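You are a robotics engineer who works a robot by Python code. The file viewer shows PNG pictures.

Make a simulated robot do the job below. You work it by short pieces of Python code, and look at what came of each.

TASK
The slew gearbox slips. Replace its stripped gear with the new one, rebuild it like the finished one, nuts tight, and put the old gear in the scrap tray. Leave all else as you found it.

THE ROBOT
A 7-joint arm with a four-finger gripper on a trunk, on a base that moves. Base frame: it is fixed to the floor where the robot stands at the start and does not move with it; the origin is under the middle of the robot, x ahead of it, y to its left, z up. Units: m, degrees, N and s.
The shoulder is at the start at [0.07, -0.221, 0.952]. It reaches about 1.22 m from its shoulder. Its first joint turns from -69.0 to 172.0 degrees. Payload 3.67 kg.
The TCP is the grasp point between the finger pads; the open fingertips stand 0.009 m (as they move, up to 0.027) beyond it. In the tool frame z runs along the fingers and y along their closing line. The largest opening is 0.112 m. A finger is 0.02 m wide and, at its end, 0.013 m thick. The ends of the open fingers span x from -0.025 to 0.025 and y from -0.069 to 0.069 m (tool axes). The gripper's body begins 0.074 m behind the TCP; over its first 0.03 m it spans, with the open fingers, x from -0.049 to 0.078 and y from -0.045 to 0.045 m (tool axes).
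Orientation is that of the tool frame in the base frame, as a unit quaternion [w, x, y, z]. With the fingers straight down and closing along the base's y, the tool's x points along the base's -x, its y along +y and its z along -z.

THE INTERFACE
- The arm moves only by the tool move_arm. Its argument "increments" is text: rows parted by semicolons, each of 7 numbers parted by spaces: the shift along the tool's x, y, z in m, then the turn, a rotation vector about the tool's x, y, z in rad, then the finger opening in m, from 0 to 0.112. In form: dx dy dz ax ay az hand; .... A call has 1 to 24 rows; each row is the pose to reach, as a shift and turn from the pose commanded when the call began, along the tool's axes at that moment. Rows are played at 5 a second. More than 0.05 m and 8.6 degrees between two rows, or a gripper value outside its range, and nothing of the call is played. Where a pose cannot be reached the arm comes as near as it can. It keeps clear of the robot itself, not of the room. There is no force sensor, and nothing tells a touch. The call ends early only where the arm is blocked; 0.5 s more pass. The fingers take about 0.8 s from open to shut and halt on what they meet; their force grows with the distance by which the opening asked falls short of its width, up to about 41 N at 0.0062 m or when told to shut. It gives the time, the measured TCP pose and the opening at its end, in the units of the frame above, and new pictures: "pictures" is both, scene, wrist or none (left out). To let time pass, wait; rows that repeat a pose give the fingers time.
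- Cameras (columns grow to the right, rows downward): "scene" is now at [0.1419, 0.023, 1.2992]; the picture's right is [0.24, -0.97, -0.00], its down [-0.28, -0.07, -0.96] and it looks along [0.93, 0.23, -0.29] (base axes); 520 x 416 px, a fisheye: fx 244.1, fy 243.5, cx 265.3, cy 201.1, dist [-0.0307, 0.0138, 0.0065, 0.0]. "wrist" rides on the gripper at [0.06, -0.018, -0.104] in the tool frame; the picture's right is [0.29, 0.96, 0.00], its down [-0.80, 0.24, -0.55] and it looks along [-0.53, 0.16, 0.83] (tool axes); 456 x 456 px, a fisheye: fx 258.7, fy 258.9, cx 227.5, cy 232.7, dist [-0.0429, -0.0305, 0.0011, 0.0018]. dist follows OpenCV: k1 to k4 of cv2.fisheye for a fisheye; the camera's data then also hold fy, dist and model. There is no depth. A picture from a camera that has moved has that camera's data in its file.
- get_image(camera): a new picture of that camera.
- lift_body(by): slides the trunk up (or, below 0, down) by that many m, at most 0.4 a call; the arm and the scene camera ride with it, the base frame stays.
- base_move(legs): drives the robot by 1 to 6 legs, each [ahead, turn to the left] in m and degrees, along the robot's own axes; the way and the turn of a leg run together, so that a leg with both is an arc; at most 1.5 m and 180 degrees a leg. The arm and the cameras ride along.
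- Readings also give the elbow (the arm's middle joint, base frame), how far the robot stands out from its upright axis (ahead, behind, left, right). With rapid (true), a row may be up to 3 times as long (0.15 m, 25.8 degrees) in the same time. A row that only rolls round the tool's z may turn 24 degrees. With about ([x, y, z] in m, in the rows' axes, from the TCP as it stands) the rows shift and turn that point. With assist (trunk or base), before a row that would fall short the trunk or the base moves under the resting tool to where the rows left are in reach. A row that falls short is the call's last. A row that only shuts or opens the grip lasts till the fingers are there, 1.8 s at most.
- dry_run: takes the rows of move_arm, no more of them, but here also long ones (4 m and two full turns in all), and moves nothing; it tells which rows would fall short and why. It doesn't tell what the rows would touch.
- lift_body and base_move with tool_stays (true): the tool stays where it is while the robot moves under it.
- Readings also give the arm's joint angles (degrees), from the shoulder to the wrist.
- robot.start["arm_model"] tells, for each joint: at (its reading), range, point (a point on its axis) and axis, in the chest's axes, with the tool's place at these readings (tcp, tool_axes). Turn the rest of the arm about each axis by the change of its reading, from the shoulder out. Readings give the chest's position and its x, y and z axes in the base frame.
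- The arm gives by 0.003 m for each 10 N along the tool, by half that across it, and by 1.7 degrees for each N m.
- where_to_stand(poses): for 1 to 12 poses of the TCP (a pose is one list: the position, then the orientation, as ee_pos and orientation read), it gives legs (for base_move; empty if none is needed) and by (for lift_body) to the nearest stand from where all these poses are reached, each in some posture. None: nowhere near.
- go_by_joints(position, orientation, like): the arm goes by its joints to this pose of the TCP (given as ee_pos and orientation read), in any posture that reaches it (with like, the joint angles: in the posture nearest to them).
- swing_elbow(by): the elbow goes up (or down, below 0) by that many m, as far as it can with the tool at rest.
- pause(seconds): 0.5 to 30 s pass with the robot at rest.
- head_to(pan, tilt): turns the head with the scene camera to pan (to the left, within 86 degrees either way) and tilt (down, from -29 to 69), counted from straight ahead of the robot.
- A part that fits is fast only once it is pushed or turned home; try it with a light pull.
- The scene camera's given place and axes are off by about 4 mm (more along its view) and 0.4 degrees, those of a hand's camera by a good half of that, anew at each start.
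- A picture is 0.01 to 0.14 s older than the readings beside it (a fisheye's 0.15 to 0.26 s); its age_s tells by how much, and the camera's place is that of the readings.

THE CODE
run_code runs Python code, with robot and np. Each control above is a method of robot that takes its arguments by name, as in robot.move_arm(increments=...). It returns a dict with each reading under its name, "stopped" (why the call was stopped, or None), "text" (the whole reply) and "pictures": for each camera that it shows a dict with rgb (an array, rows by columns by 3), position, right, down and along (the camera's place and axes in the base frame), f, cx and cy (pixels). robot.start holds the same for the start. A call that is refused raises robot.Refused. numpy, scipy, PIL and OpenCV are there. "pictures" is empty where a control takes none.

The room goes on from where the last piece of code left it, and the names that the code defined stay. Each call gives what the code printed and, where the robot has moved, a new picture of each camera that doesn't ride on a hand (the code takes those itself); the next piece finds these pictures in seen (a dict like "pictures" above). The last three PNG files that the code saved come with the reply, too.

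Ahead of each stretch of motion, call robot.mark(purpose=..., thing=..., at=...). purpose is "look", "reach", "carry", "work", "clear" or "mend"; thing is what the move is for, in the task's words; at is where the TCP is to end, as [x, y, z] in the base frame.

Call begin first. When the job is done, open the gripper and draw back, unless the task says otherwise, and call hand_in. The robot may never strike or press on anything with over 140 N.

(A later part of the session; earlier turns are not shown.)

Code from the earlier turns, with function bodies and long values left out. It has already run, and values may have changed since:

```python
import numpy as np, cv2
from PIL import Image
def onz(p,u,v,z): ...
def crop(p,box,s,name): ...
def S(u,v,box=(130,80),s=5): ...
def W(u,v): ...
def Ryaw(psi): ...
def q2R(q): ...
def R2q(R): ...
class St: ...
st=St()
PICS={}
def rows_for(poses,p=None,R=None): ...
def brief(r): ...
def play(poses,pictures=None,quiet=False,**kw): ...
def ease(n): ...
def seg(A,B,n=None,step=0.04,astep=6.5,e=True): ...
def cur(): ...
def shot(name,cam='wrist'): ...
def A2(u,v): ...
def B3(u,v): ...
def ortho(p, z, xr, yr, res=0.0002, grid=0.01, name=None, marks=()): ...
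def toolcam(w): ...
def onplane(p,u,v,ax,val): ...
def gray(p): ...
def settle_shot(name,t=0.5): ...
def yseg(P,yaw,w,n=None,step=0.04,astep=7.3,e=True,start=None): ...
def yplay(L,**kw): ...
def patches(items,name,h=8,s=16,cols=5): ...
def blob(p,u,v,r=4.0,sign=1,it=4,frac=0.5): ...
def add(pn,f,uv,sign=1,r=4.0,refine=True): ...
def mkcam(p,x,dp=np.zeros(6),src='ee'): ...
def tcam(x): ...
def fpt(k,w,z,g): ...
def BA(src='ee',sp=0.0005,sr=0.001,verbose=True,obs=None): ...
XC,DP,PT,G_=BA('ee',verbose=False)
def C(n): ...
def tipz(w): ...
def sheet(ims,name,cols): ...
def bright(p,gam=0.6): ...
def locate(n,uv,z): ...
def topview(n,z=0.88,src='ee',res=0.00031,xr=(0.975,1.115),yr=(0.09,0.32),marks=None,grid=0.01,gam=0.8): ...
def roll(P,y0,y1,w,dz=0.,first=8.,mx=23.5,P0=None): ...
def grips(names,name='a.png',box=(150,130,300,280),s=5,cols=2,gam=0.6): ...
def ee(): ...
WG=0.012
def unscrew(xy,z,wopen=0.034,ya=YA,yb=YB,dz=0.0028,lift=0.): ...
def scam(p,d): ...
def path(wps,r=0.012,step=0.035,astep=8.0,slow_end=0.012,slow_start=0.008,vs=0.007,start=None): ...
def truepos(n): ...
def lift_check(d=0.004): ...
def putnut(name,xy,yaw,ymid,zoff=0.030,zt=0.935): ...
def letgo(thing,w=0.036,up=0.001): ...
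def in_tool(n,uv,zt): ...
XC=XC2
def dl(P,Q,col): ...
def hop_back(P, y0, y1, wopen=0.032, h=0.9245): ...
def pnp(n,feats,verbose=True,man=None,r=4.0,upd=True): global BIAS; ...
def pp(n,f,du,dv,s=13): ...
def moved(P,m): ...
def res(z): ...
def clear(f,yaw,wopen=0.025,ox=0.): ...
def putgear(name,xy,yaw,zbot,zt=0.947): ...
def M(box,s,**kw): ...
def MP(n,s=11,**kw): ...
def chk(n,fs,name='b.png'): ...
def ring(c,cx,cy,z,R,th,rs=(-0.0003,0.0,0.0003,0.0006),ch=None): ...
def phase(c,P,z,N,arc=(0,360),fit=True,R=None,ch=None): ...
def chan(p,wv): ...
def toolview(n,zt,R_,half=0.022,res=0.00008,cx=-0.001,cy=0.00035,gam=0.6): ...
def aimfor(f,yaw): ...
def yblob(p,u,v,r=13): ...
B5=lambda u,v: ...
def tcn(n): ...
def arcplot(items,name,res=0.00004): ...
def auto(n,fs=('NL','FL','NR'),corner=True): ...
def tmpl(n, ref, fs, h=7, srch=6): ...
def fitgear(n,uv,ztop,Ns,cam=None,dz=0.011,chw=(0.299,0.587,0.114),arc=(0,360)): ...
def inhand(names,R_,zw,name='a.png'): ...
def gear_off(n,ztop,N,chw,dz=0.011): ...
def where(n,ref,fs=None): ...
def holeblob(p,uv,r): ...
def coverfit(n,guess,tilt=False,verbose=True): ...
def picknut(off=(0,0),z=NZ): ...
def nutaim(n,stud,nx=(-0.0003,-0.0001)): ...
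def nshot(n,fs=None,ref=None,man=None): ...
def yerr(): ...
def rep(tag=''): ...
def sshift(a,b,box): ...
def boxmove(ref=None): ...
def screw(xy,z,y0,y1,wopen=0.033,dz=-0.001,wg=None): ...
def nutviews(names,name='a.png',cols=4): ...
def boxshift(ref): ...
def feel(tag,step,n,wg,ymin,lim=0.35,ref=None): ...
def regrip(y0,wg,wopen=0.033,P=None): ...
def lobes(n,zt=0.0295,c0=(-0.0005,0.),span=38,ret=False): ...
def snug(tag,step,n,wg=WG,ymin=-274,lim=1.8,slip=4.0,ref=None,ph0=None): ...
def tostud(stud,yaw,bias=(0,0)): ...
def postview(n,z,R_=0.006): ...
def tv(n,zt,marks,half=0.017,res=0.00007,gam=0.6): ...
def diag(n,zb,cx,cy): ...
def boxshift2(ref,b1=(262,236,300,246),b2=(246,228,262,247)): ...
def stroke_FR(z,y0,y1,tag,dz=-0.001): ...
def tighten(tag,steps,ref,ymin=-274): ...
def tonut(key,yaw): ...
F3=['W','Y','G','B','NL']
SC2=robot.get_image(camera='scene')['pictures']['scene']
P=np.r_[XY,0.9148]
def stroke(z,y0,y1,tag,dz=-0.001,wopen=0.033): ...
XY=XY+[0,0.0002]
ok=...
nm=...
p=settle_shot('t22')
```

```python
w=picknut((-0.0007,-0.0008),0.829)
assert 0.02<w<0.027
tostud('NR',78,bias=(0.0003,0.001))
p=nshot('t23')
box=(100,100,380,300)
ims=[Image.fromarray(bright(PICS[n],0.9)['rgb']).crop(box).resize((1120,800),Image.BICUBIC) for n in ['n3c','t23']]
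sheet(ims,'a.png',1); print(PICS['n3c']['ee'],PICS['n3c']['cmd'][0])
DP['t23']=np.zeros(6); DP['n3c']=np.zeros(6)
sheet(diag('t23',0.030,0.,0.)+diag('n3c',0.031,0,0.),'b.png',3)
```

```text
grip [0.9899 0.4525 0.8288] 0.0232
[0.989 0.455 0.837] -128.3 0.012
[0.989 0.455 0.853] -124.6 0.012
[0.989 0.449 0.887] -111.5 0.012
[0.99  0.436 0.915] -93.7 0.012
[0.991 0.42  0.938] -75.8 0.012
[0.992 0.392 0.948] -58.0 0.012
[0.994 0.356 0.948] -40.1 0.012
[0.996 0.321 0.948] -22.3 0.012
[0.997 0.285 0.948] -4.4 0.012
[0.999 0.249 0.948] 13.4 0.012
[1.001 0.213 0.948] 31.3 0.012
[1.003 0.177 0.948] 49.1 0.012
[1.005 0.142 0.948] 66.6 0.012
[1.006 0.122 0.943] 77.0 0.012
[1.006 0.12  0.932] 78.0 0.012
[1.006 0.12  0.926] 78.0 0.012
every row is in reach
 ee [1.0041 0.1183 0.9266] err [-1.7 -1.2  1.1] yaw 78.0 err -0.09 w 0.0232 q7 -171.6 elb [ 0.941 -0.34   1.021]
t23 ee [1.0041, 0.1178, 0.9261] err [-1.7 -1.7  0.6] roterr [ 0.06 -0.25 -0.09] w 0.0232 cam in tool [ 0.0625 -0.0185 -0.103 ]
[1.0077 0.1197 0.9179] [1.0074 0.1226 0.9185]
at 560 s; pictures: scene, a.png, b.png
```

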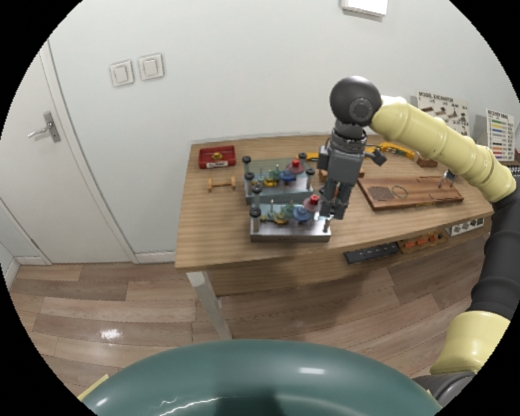

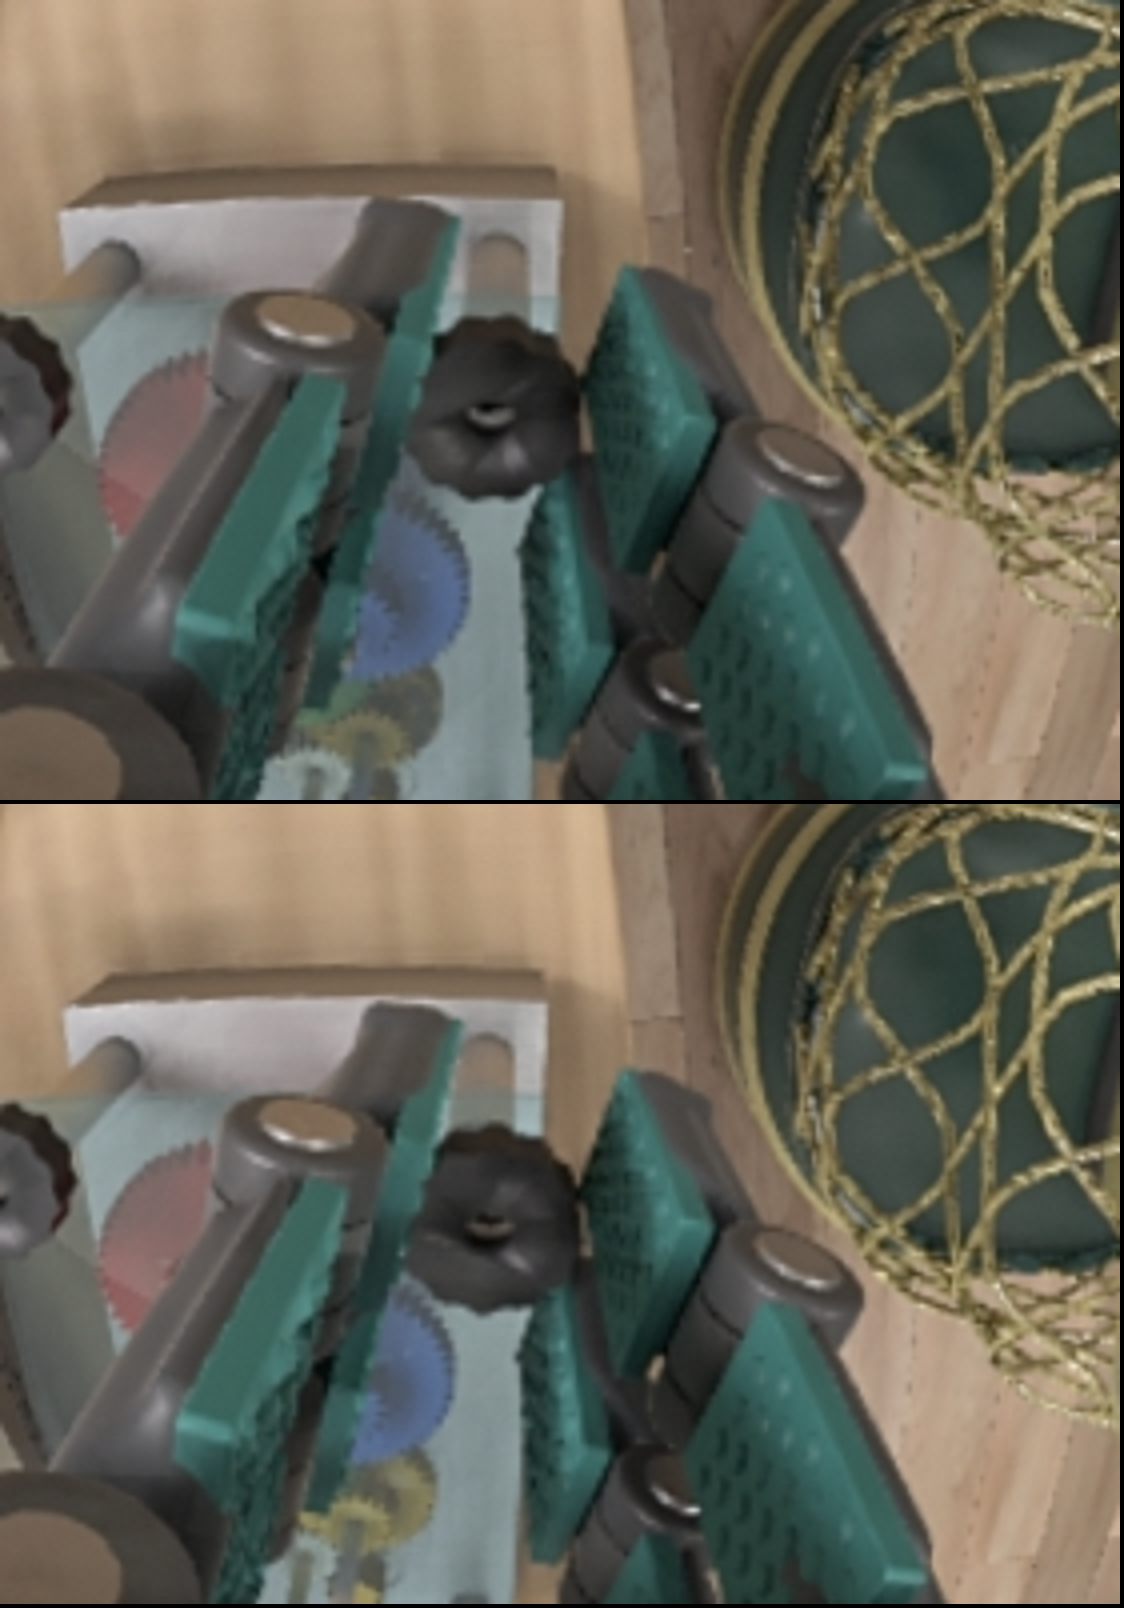

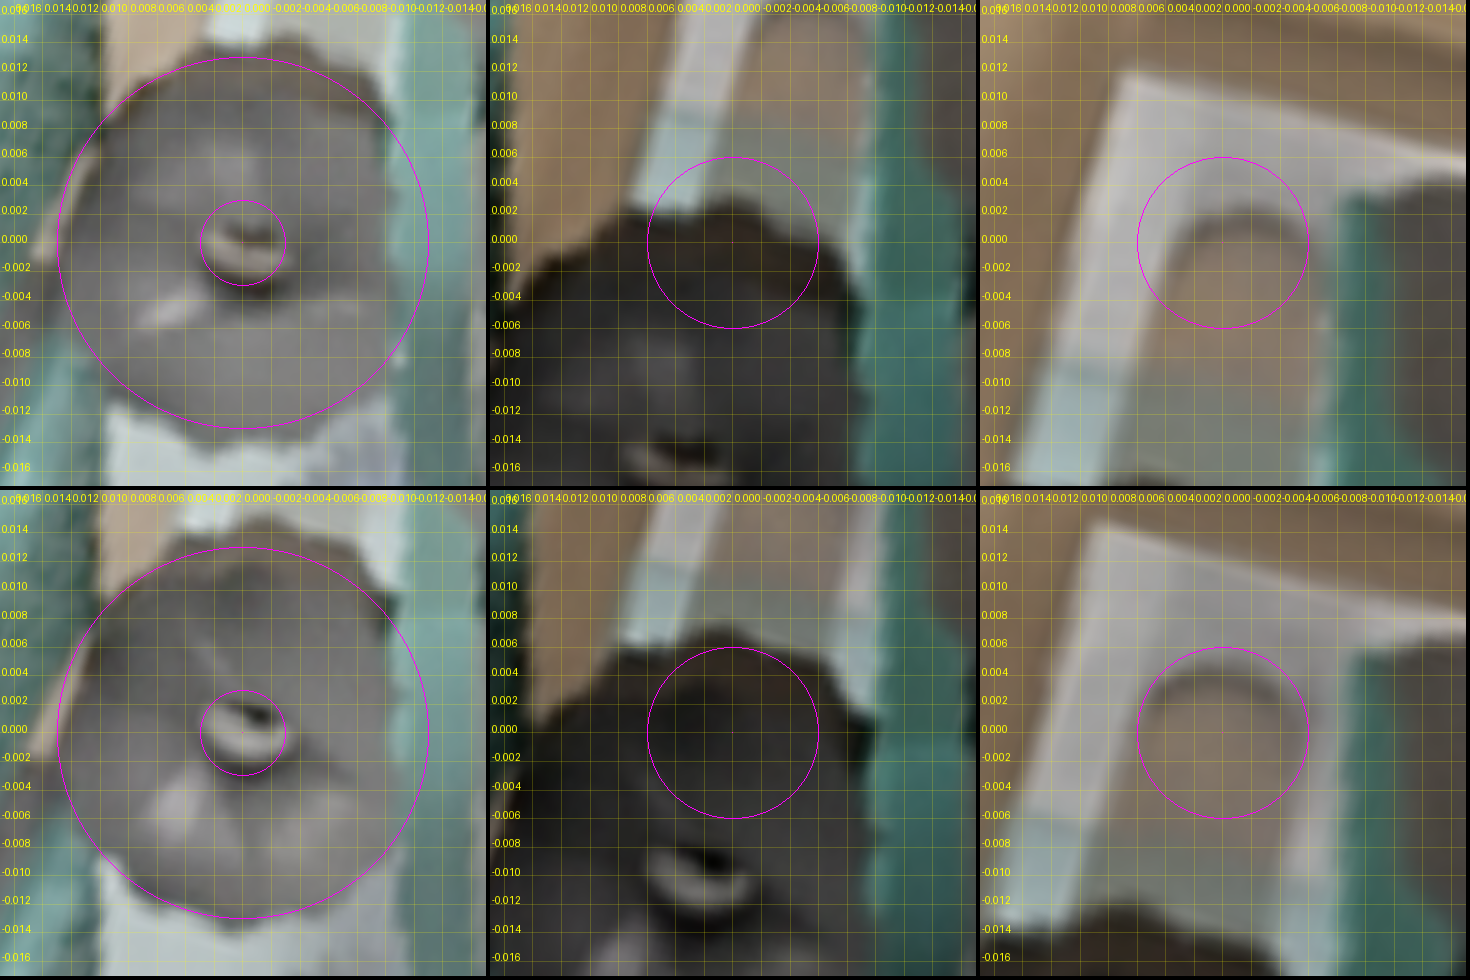

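```python
c=mkcam(PICS['t23'],XC)
ref=M((100,100),4,bC=(547,1003-804),bE=(543,970-804),bF=(490,1035-804),bL=(66,1008-804),bP=(120,1038-804))
zz=dict(bC=0.825,bE=0.80,bF=0.825,bL=0.825,bP=0.825)
for k,uv in ref.items(): PT[k]=onz(c,uv[0],uv[1],zz[k])
PICS['t23']['obs']=ref; BIAS=np.zeros(3); F4=list(ref)
P=st.p+np.array([0.0021,0.0012,0]); P[2]=0.9172
yplay([(np.r_[P[:2],0.9232],st.yaw,WG),(np.r_[P[:2],0.920],st.yaw,WG),(P,st.yaw,WG)],quiet=True)
nshot('t24',F4,'t23'); print((truepos('t24')-truepos('t23'))*1000)
sheet(diag('t24',0.030,-0.0012,0.)+diag('n3c',0.031,-0.0006,0.),'b.png',3)
```

```text
t24 ee [1.0076, 0.1211, 0.9176] err [-0.3  0.4  0.4] roterr [-0.14  0.18 -0.02] w 0.0232 cam in tool [ 0.0638 -0.0175 -0.1031]
t24 true [1.0074 0.12   0.918 ] true-cmd [-0.5 -0.7  0.8] bias [-0.2 -1.1  0.4] [-0.   -0.01  0.02] res {'bC': [0.1, -0.1], 'bE': [-0.1, 0.0], 'bF': [0.1, -0.1], 'bL': [-0.2, 0.3], 'bP': [0.0, 0.0]}
[ 3.282   2.2129 -8.1005]
at 561 s; pictures: scene, b.png
```

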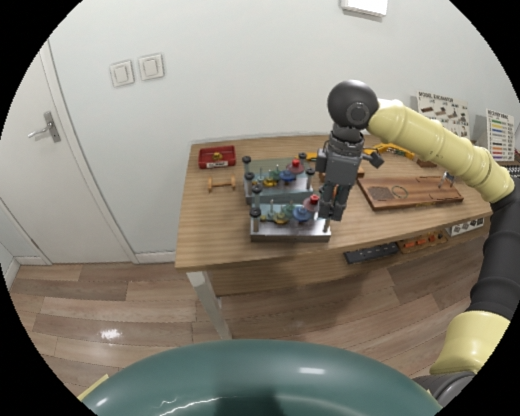

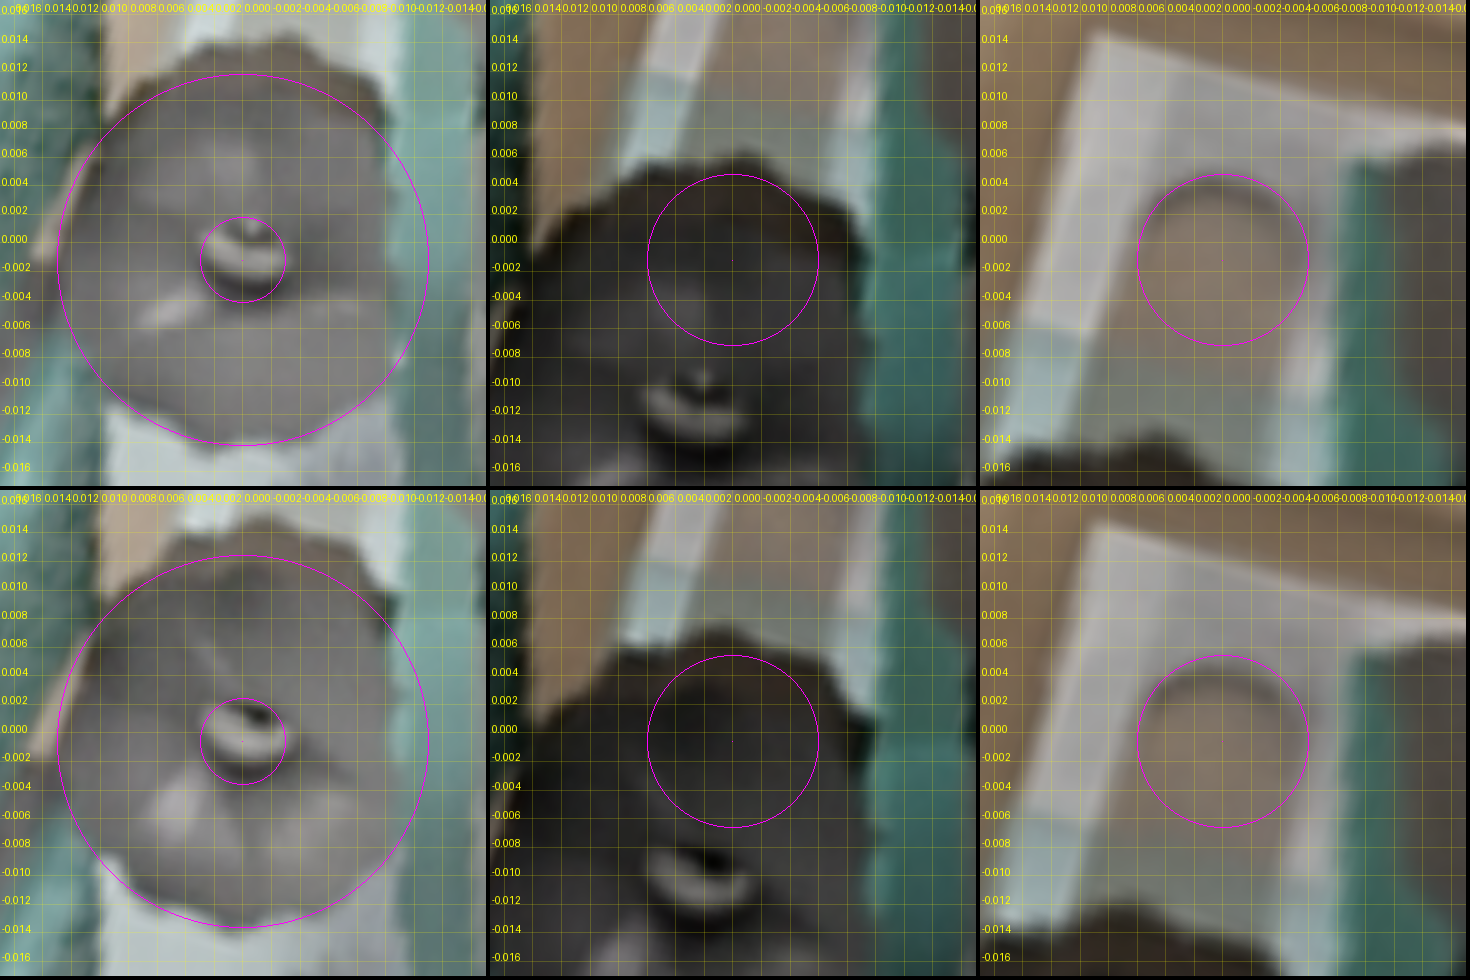

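```python
robot.mark(purpose='work',thing='nut',at=[float(st.p[0]),float(st.p[1]),0.912])
SC2=robot.get_image(camera='scene')['pictures']['scene']
def boxshift2(ref):
    s=robot.get_image(camera='scene')['pictures']['scene']
    b=sshift(ref,s,(195,143,240,172))[0]
    return sshift(ref,s,(246,228,262,247))[0]-b, sshift(ref,s,(320,235,337,246))[0]-b
XY=st.p[:2]+[-0.0003,0.0]; P=np.r_[XY,0.9132]
yplay([(np.r_[XY,0.915],st.yaw,WG),(P,st.yaw,WG)]+roll(P,78,-282,WG,dz=-0.001),quiet=True); rep()
nshot('t25',F4,'t24'); print(lobes('t24'),lobes('t25'),boxshift2(SC2))
nutviews(['t24','t25','t4'])
```

```text
ee [1.0074 0.1196 0.9139] err [-0.2 -1.1  1.7] yaw -282.0 err -0.34 w 0.0228 q7 172.3 elb [ 0.825 -0.303  1.278]
t25 ee [1.0074, 0.1196, 0.9139] err [-0.2 -1.1  1.7] roterr [ 0.11  0.23 -0.34] w 0.0228 cam in tool [ 0.0627 -0.0173 -0.1036]
t25 true [1.0069 0.1196 0.9142] true-cmd [-0.7 -1.1  2. ] bias [-0.5 -0.   0.3] [-0.   -0.01  0.03] res {'bC': [0.3, -0.0], 'bE': [0.1, -0.1], 'bF': [-0.3, -0.2], 'bL': [-0.1, 0.3], 'bP': [0.1, 0.3]}
(np.float64(-11.9), np.float64(0.37), np.float64(11.27)) (np.float64(-12.5), np.float64(0.38), np.float64(11.44)) (array([-0.01,  0.02]), array([-0.06,  0.02]))
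at 566 s; pictures: scene, a.png
```

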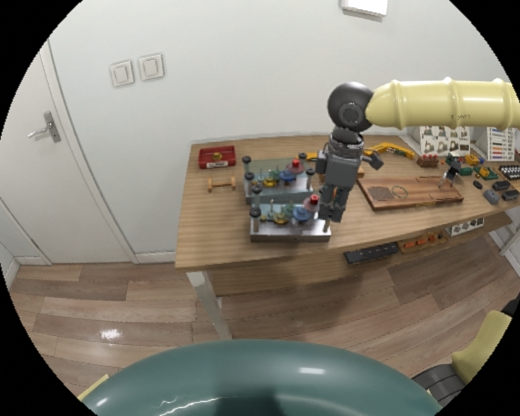

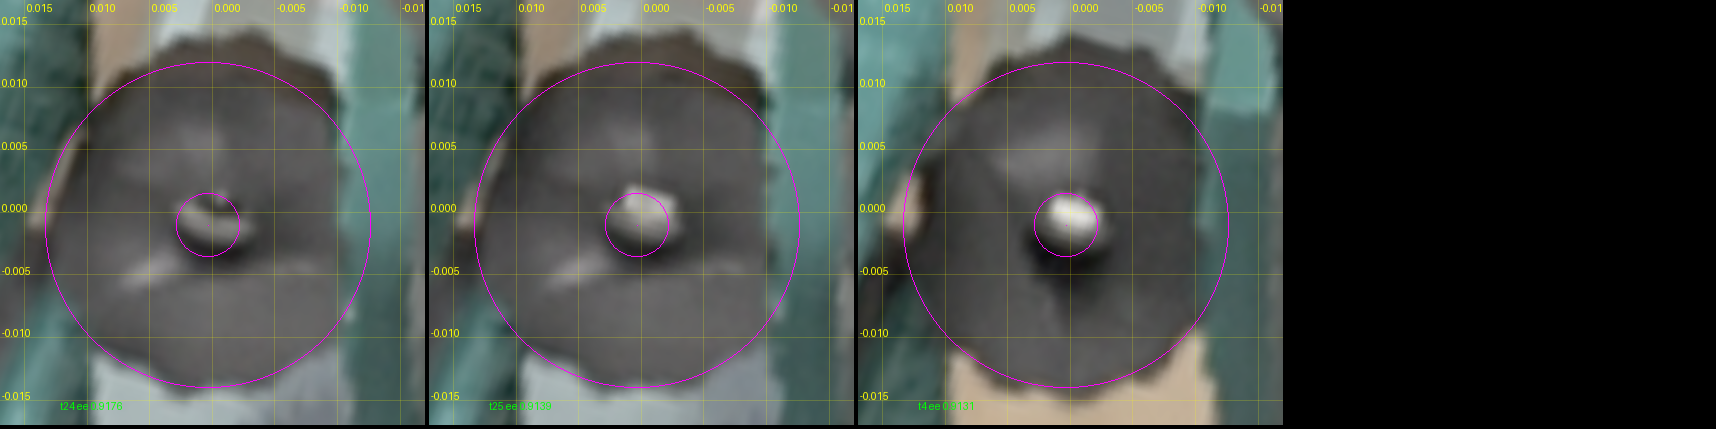

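```python
XY=XY+[0.0001,0.0004]
for k,z in enumerate([0.9135,0.9132,0.913]):
    ok=stroke(z,78,-282,'nr%d'%k)
    if not ok: break
print(k,ok)
nshot('t26',F4,'t25')
nutviews(['t25','nr0b']+(['nr1b'] if k>0 else [])+['t26'])
```

```text
grip ee [1.0071 0.1182 0.9111] err [-0.6 -2.9 -2.4] yaw 78.0 err 0.07 w 0.0228 q7 -172.7 elb [ 0.936 -0.346  1.03 ]
end  ee [1.0067 0.1194 0.9117] err [-1.  -1.7 -0.8] yaw -282.0 err -0.18 w 0.0228 q7 172.4 elb [ 0.824 -0.302  1.274]
   lobes [-10.8, 0.41, 10.84] [-10.7, 0.36, 10.86] box (array([-0.22,  0.04]), array([-0.45, -0.3 ]))
grip ee [1.0065 0.1199 0.9122] err [-1.2 -1.2 -1. ] yaw 78.0 err -0.18 w 0.0231 q7 -172.3 elb [ 0.934 -0.345  1.03 ]
end  ee [1.007  0.12   0.9112] err [-0.7 -1.1 -1. ] yaw -282.0 err -0.02 w 0.0227 q7 172.3 elb [ 0.828 -0.3    1.275]
   lobes [-10.4, 0.41, 11.62] [-11.2, 0.37, 11.38] box (array([-0.16,  0.12]), array([-0.52, -0.28]))
grip ee [1.0075 0.1182 0.9137] err [-0.2 -2.9  0.7] yaw 78.0 err 0.07 w 0.023 q7 -172.5 elb [ 0.938 -0.343  1.033]
end  ee [1.007  0.1188 0.914 ] err [-0.7 -2.3  2. ] yaw -282.0 err -0.18 w 0.023 q7 172.4 elb [ 0.823 -0.302  1.274]
   lobes [-8.5, 0.38, 12.93] [-10.1, 0.38, 12.3] box (array([-0.23,  0.17]), array([-0.58,  0.09]))
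2 True
t26 ee [1.007, 0.1188, 0.914] err [-0.7 -2.3  2. ] roterr [ 0.23 -0.11 -0.34] w 0.023 cam in tool [ 0.0615 -0.0173 -0.1014]
t26 true [1.0067 0.1195 0.9134] true-cmd [-1.  -1.6  1.4] bias [-0.3  0.7 -0.6] [ 0.   -0.01  0.03] res {'bC': [0.2, -0.1], 'bE': [-0.1, -0.0], 'bF': [-0.2, -0.3], 'bL': [-0.0, 0.2], 'bP': [0.3, 0.2]}
at 593 s; pictures: scene, a.png
```

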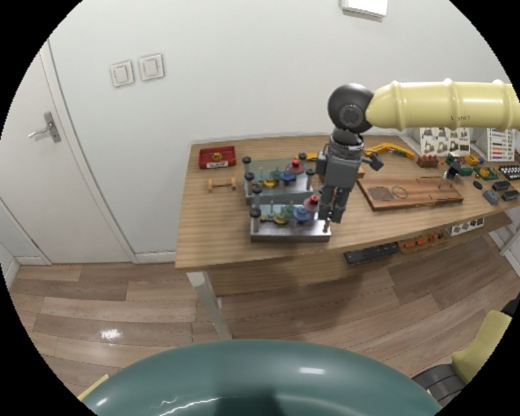

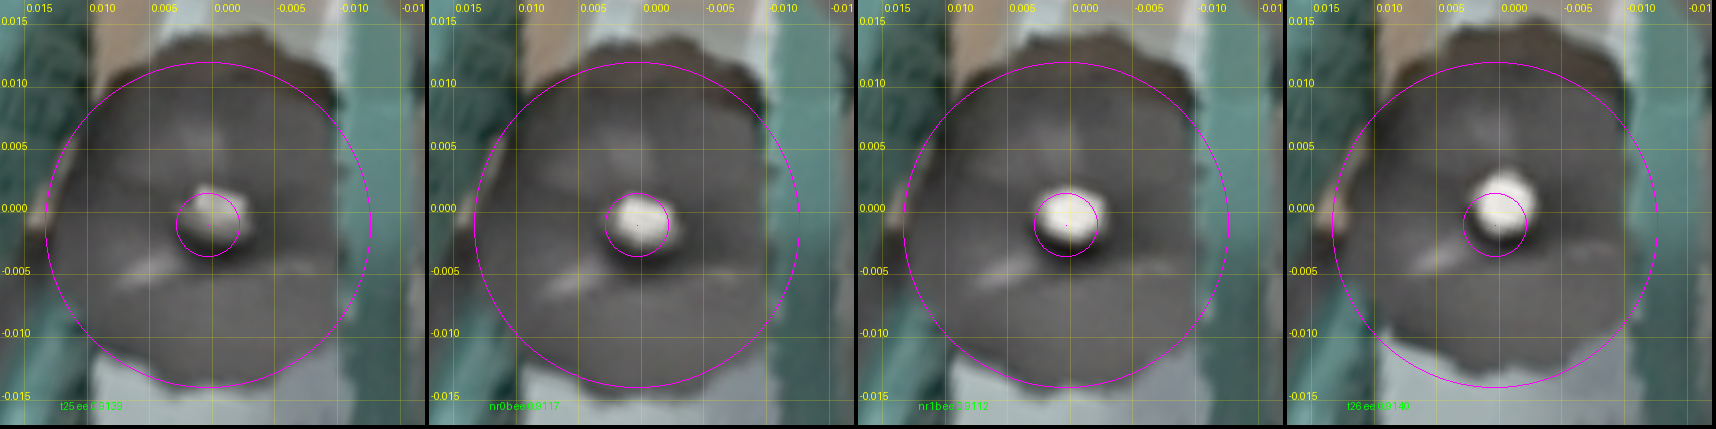

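```python
SC3=robot.get_image(camera='scene')['pictures']['scene']
regrip(-138,WG,P=np.r_[XY,0.9125])
def tighten(tag,steps,ref,ymin=-274):
    p=shot(tag+'_'); ph0=lobes(tag+'_')[0]; names=[tag+'_']; tot=0; print('start',ph0)
    for i,step in enumerate(steps):
        y=max(ymin,st.yaw-step); dy=st.yaw-y
        if dy<3: break
        n=max(2,int(np.ceil(dy/12))); yplay([(st.p,st.yaw-dy*(k+1)/n,WG) for k in range(n)],quiet=True)
        r=robot.pause(seconds=0.5); st.last=r; nm='%s%d'%(tag,i); p=shot(nm); p['yaw']=st.yaw; names.append(nm)
        e=yerr(); bl,br=boxshift2(ref); ph=lobes(nm); s=(ph0-ph[0]+4)%30-4; ph0=ph[0]; tot+=dy-s
        print(nm,'yaw %.0f err %.2f'%(st.yaw,e),'w',st.last['width'],'lobes',[float(x) for x in ph],'slip %.1f of %.0f, nut turned %.0f'%(s,dy,tot),'box',bl,br)
        if e>1.45 or np.abs(br).max()>0.9 or np.abs(bl).max()>0.7: print('box/torque'); break
        if dy<25 and tot>72 and s>0.8*dy: print('stopped turning'); break
    return names
nm=tighten('nr3',[65,20,15,15,15],SC3,ymin=-282)
nutviews(nm,cols=3)
```

```text
grip ee [1.0074 0.1188 0.9137] err [-0.3 -2.3  1.2] yaw -138.0 err -0.16 w 0.023 q7 36.3 elb [ 0.876 -0.34   1.168]
start -14.8
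nr30 yaw -203 err 0.63 w 0.023 lobes [8.6, 0.44, 12.09] slip 6.6 of 65, nut turned 58 box [0.08 0.02] [0.2  0.06]
nr31 yaw -223 err 0.80 w 0.0235 lobes [5.9, 0.37, 12.11] slip 2.7 of 20, nut turned 76 box [-0.04  0.02] [-0.23  0.49]
nr32 yaw -238 err 0.36 w 0.0235 lobes [-5.0, 0.3, 12.07] slip 10.9 of 15, nut turned 80 box [-0.08 -0.01] [-0.17  0.41]
nr33 yaw -253 err 0.66 w 0.0231 lobes [11.4, 0.45, 11.99] slip 13.6 of 15, nut turned 81 box [-0.05  0.04] [-0.1   0.41]
stopped turning
at 602 s; pictures: scene, a.png
```

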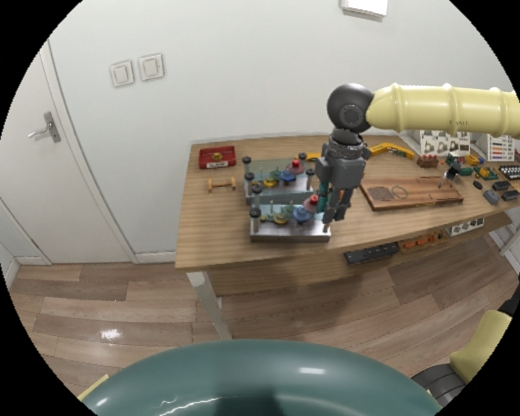

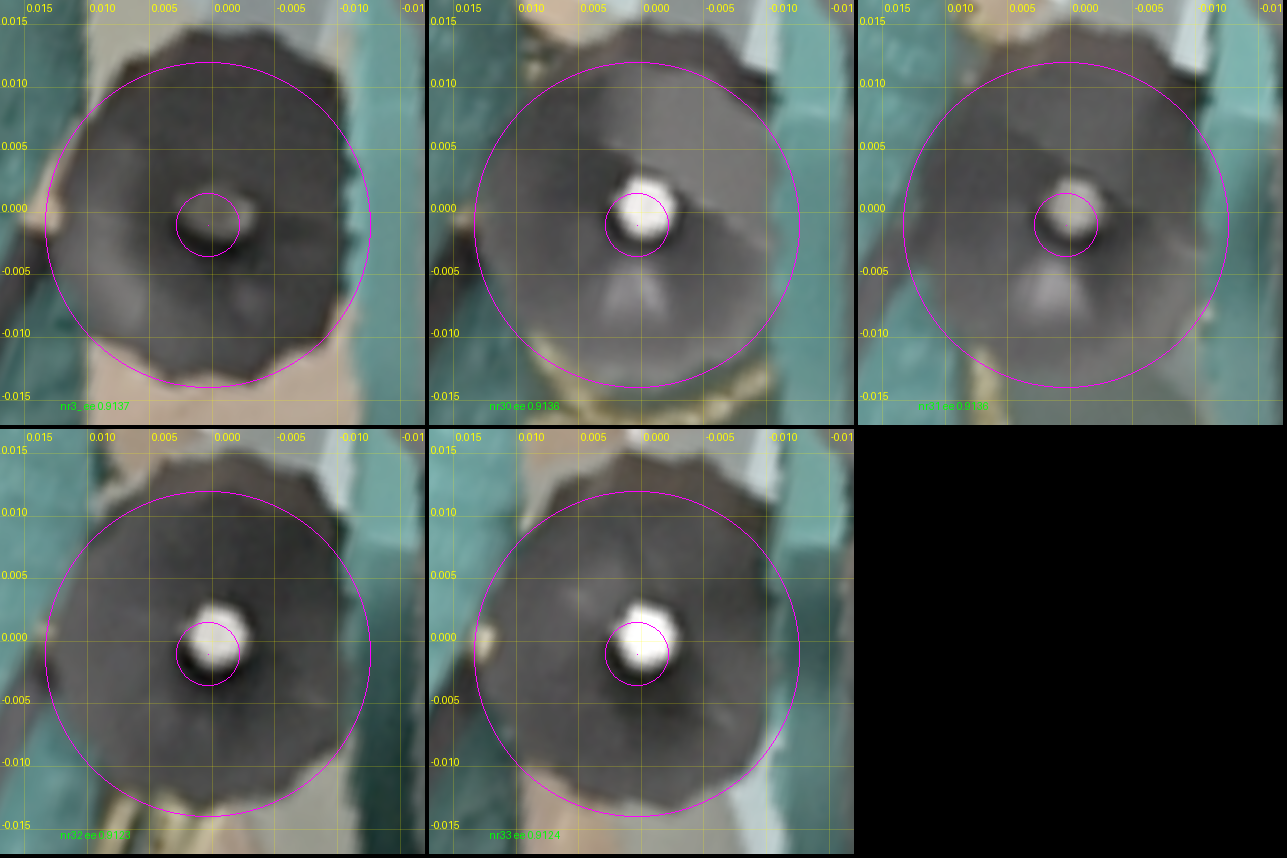

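```python
E=np.array([0.975,0.15,1.03]); P=st.p.copy(); y0=st.yaw
robot.mark(purpose='clear',thing='nut',at=list(E))
L=path([(np.r_[P[:2],0.95],y0+3,0.036),(E,-105,0.10)],r=0.015,astep=16,step=0.04,slow_start=0.004,slow_end=0.004,start=(P,y0,0.033))
t=robot.dry_run(increments=rows_for([(p,Ryaw(y),w) for p,y,w in L[:24]]))['text']; print(len(L),t); assert 'every row' in t
yplay([(P,y0,0.033)],quiet=True)
yplay(L,quiet=True,rapid=True); rep()
p=settle_shot('f1')
Image.fromarray(bright(p,0.9)['rgb']).resize((1368,1368),Image.BICUBIC).save('a.png')
s=robot.get_image(camera='scene')['pictures']['scene']; PICS['fs']=s
crop(s,(160,130,400,280),6,'b.png')
```

```text
12 every row is in reach
 ee [0.975  0.1479 1.0302] err [ 0.  -2.1  0.2] yaw -105.0 err 0.05 w 0.0994 q7 8.2 elb [ 0.889 -0.318  1.189]
f1 ee [0.9752, 0.1481, 1.03] err [ 0.2 -1.9  0. ] roterr [ 0.14 -0.18 -0.27] w 0.0994 cam in tool [ 0.059  -0.0197 -0.1054]
at 606 s; pictures: scene, a.png, b.png
```

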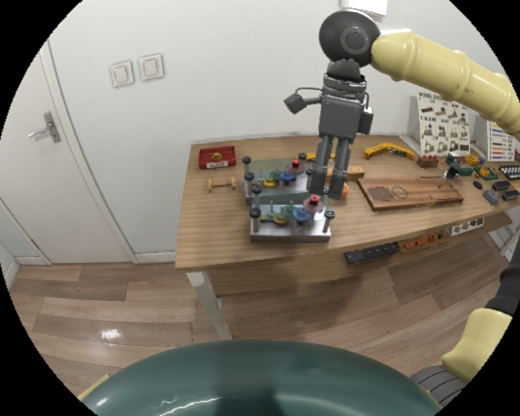

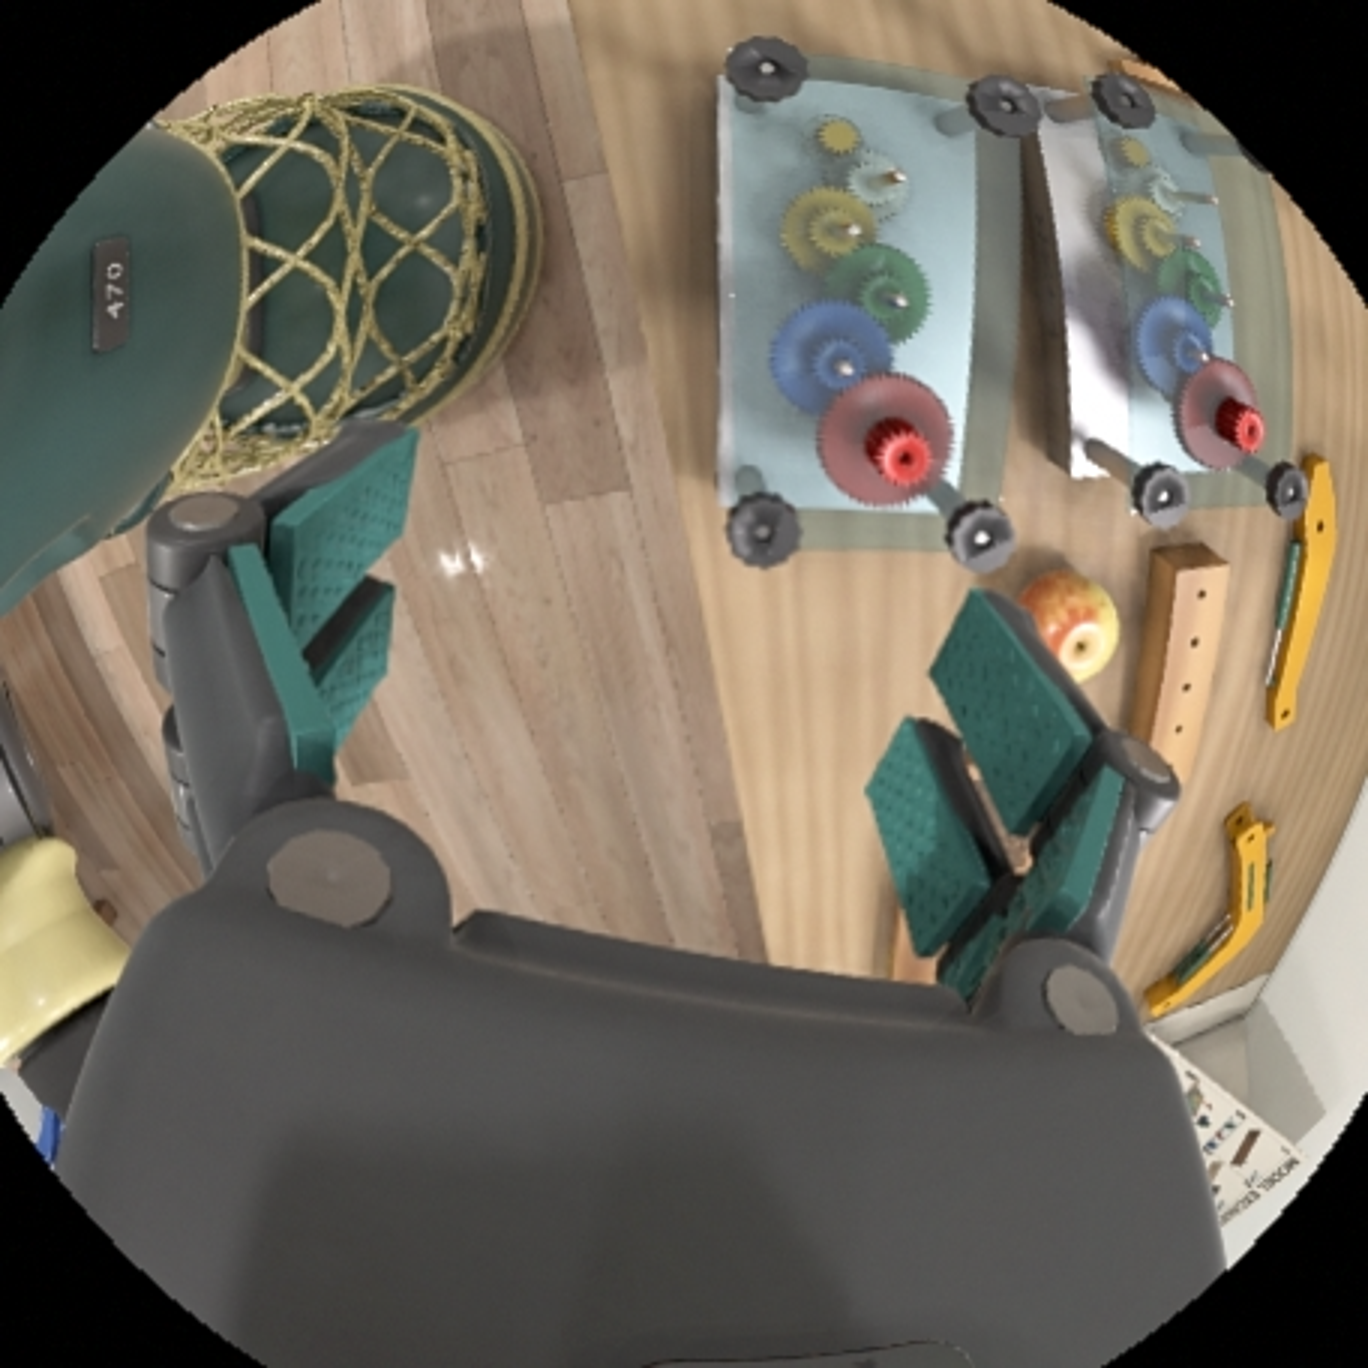

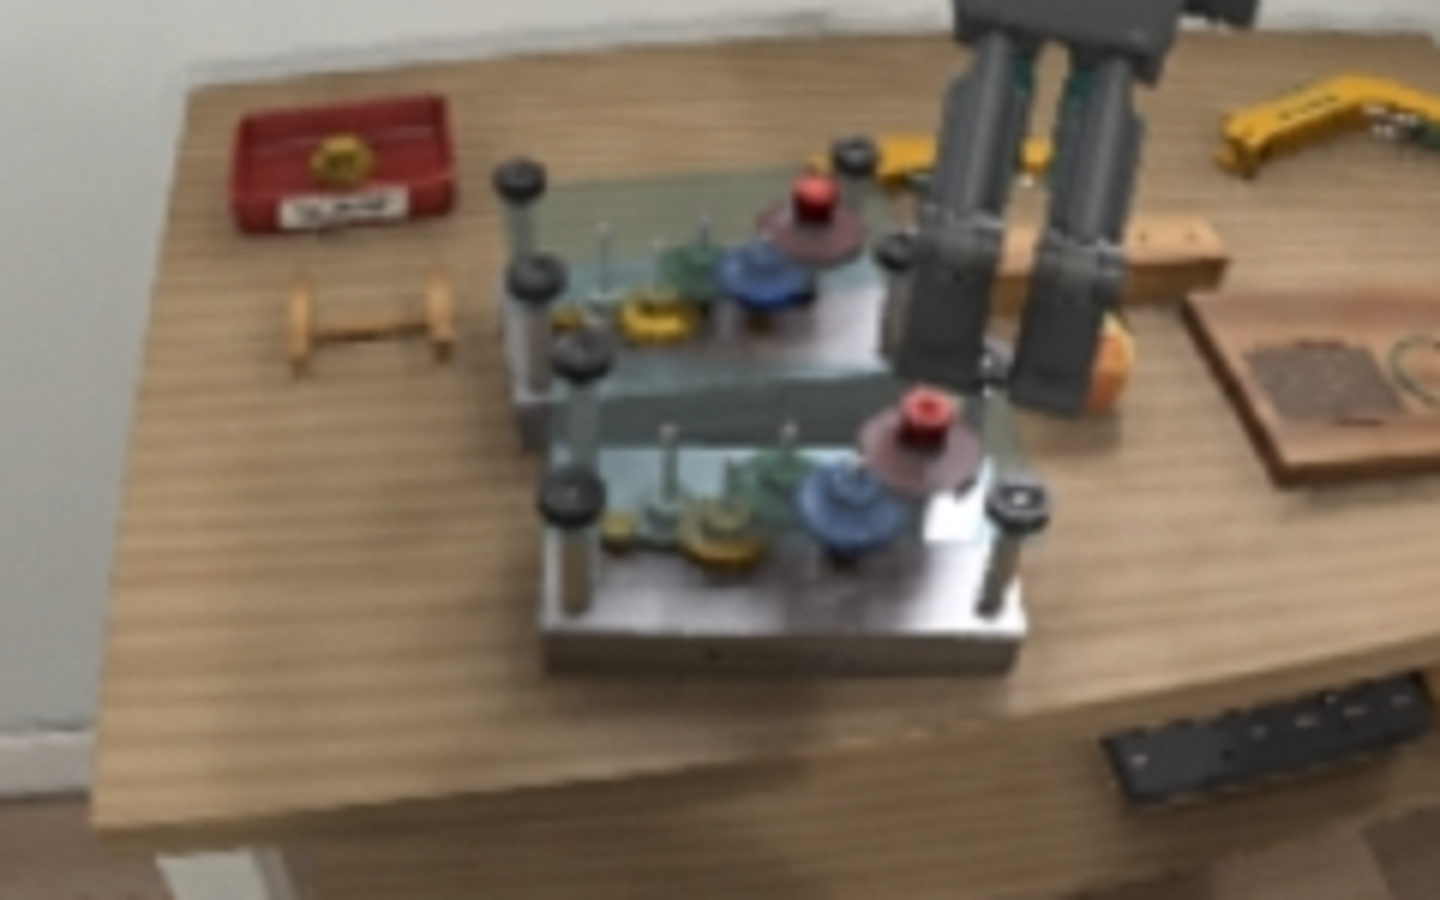

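```python
for n in ['p0','p1','p3']: print(n,PICS[n]['rgb'].shape,PICS[n]['position'])
print(s['position'])
box=(160,110,520,280)
sheet([Image.fromarray(x['rgb']).crop(box).resize((1440,680),Image.BICUBIC) for x in [PICS['p1'],s]],'a.png',1)
c=mkcam(PICS['f1'],XC)
ortho(bright(c,0.9),0.890,(0.97,1.20),(0.08,0.34),0.00022,grid=0.02,name='b.png')
```

```text
p0 (416, 520, 3) [0.1419 0.023  1.2992]
p1 (416, 520, 3) [0.6347 0.2454 1.2596]
p3 (416, 520, 3) [0.6349 0.2453 1.2596]
[0.6347 0.2448 1.2597]
at 606 s; pictures: a.png, b.png
```

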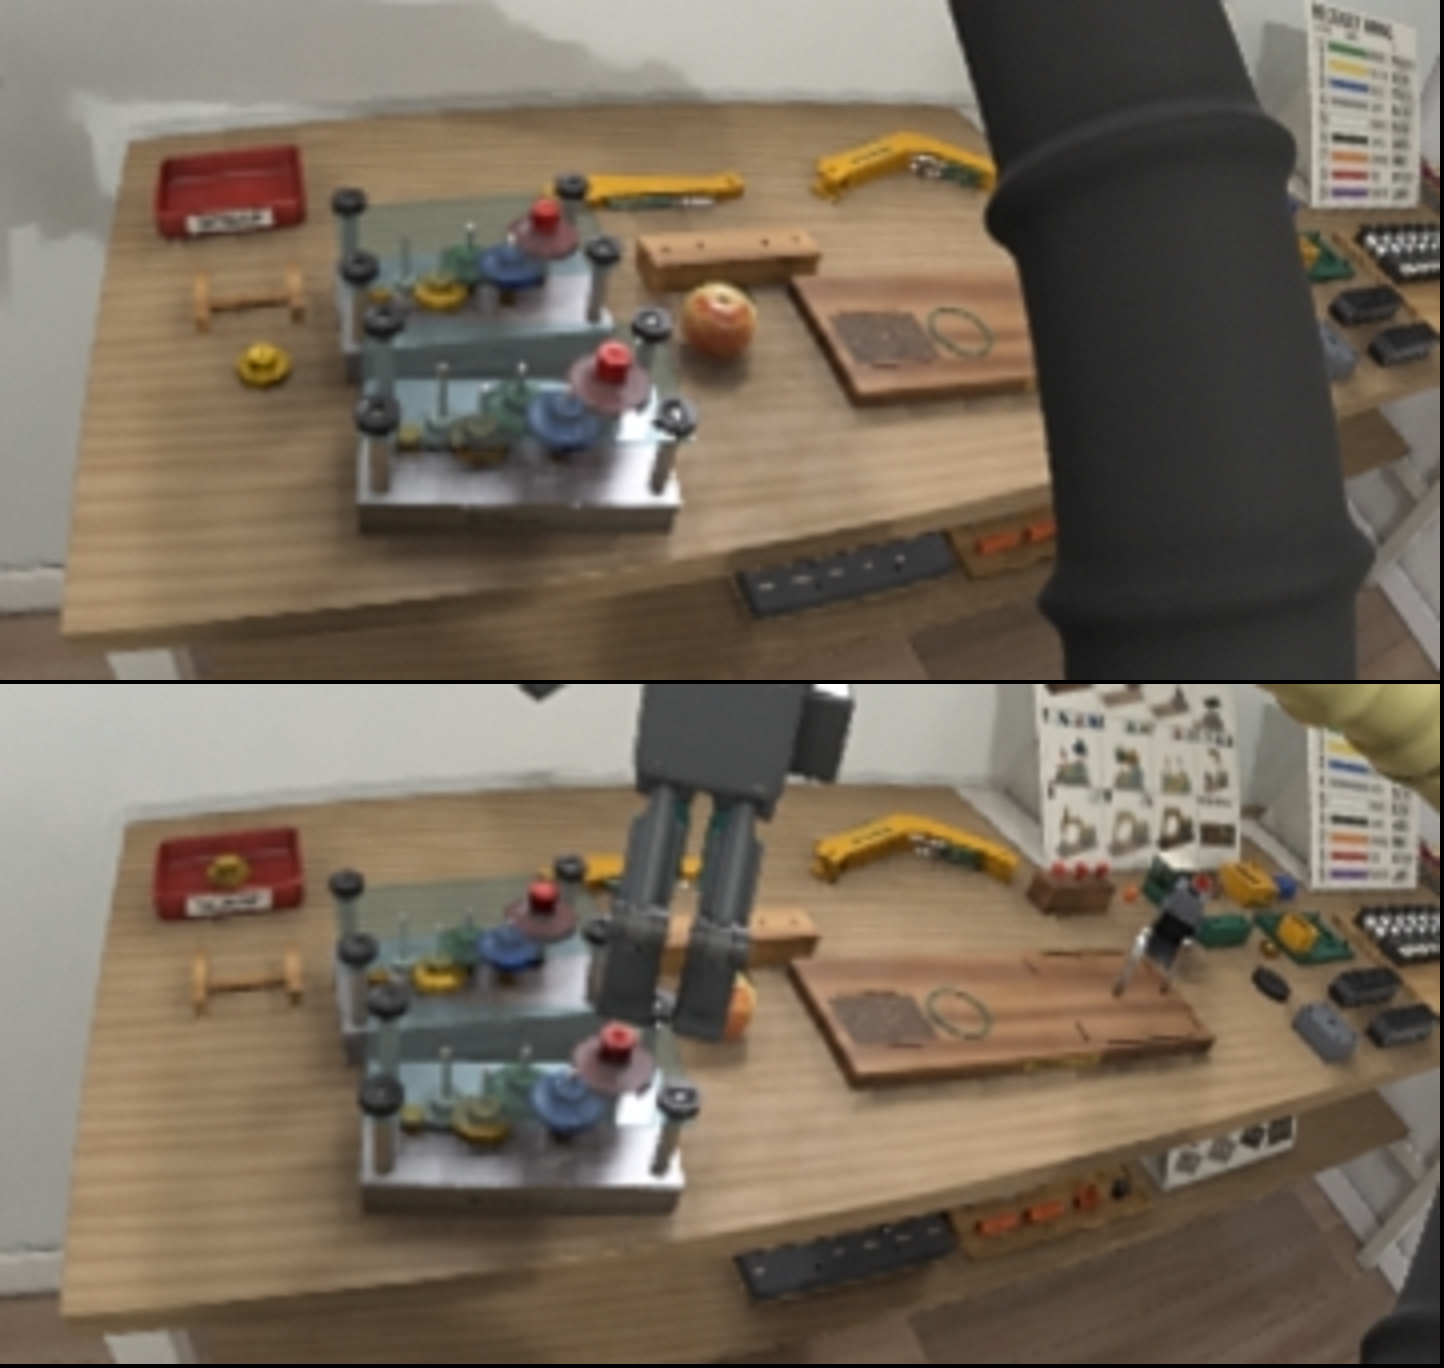

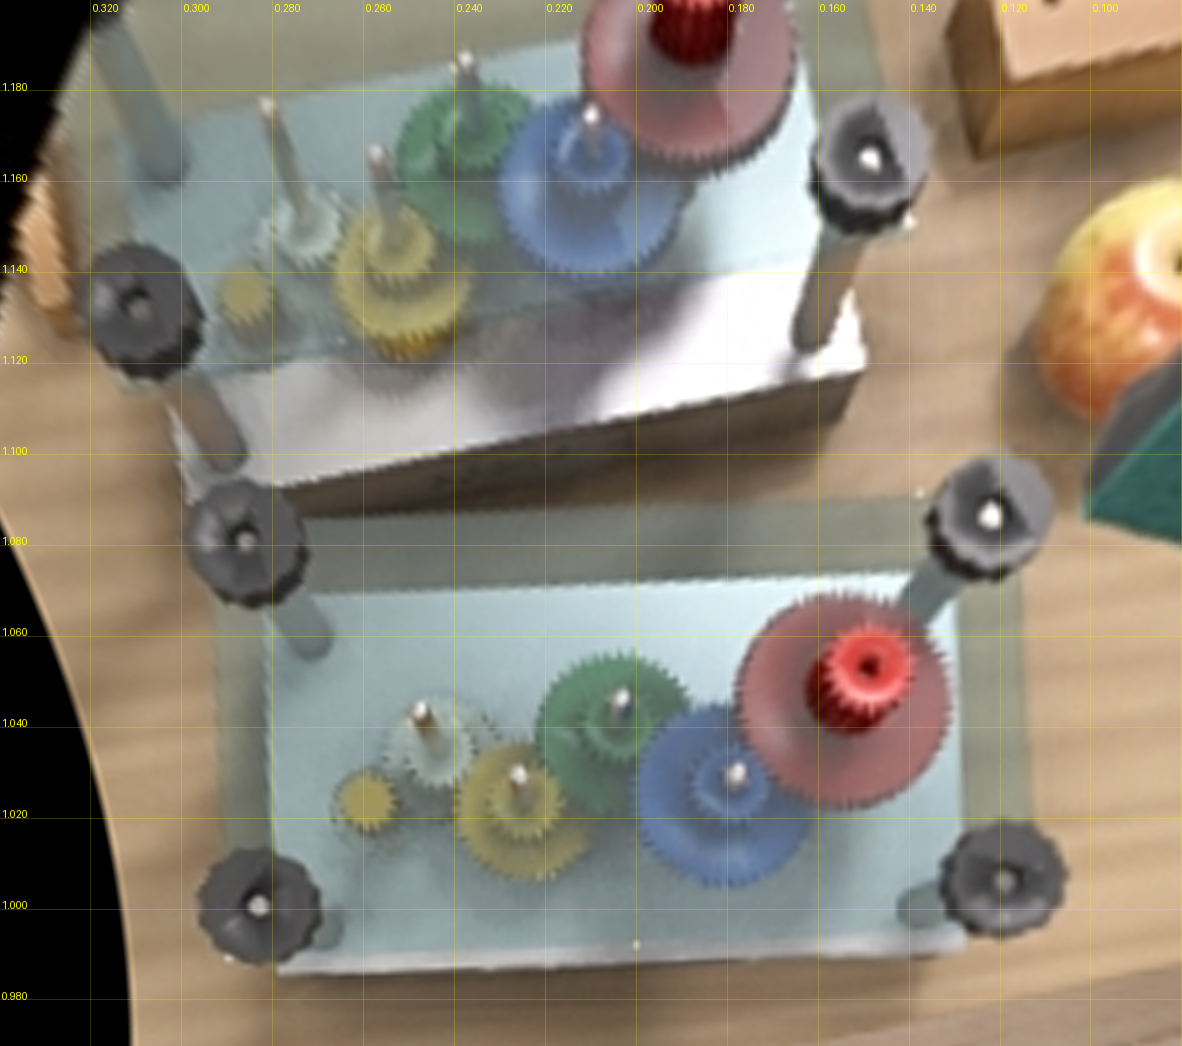

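Request:
hand_in()

```text
Handed in.
```

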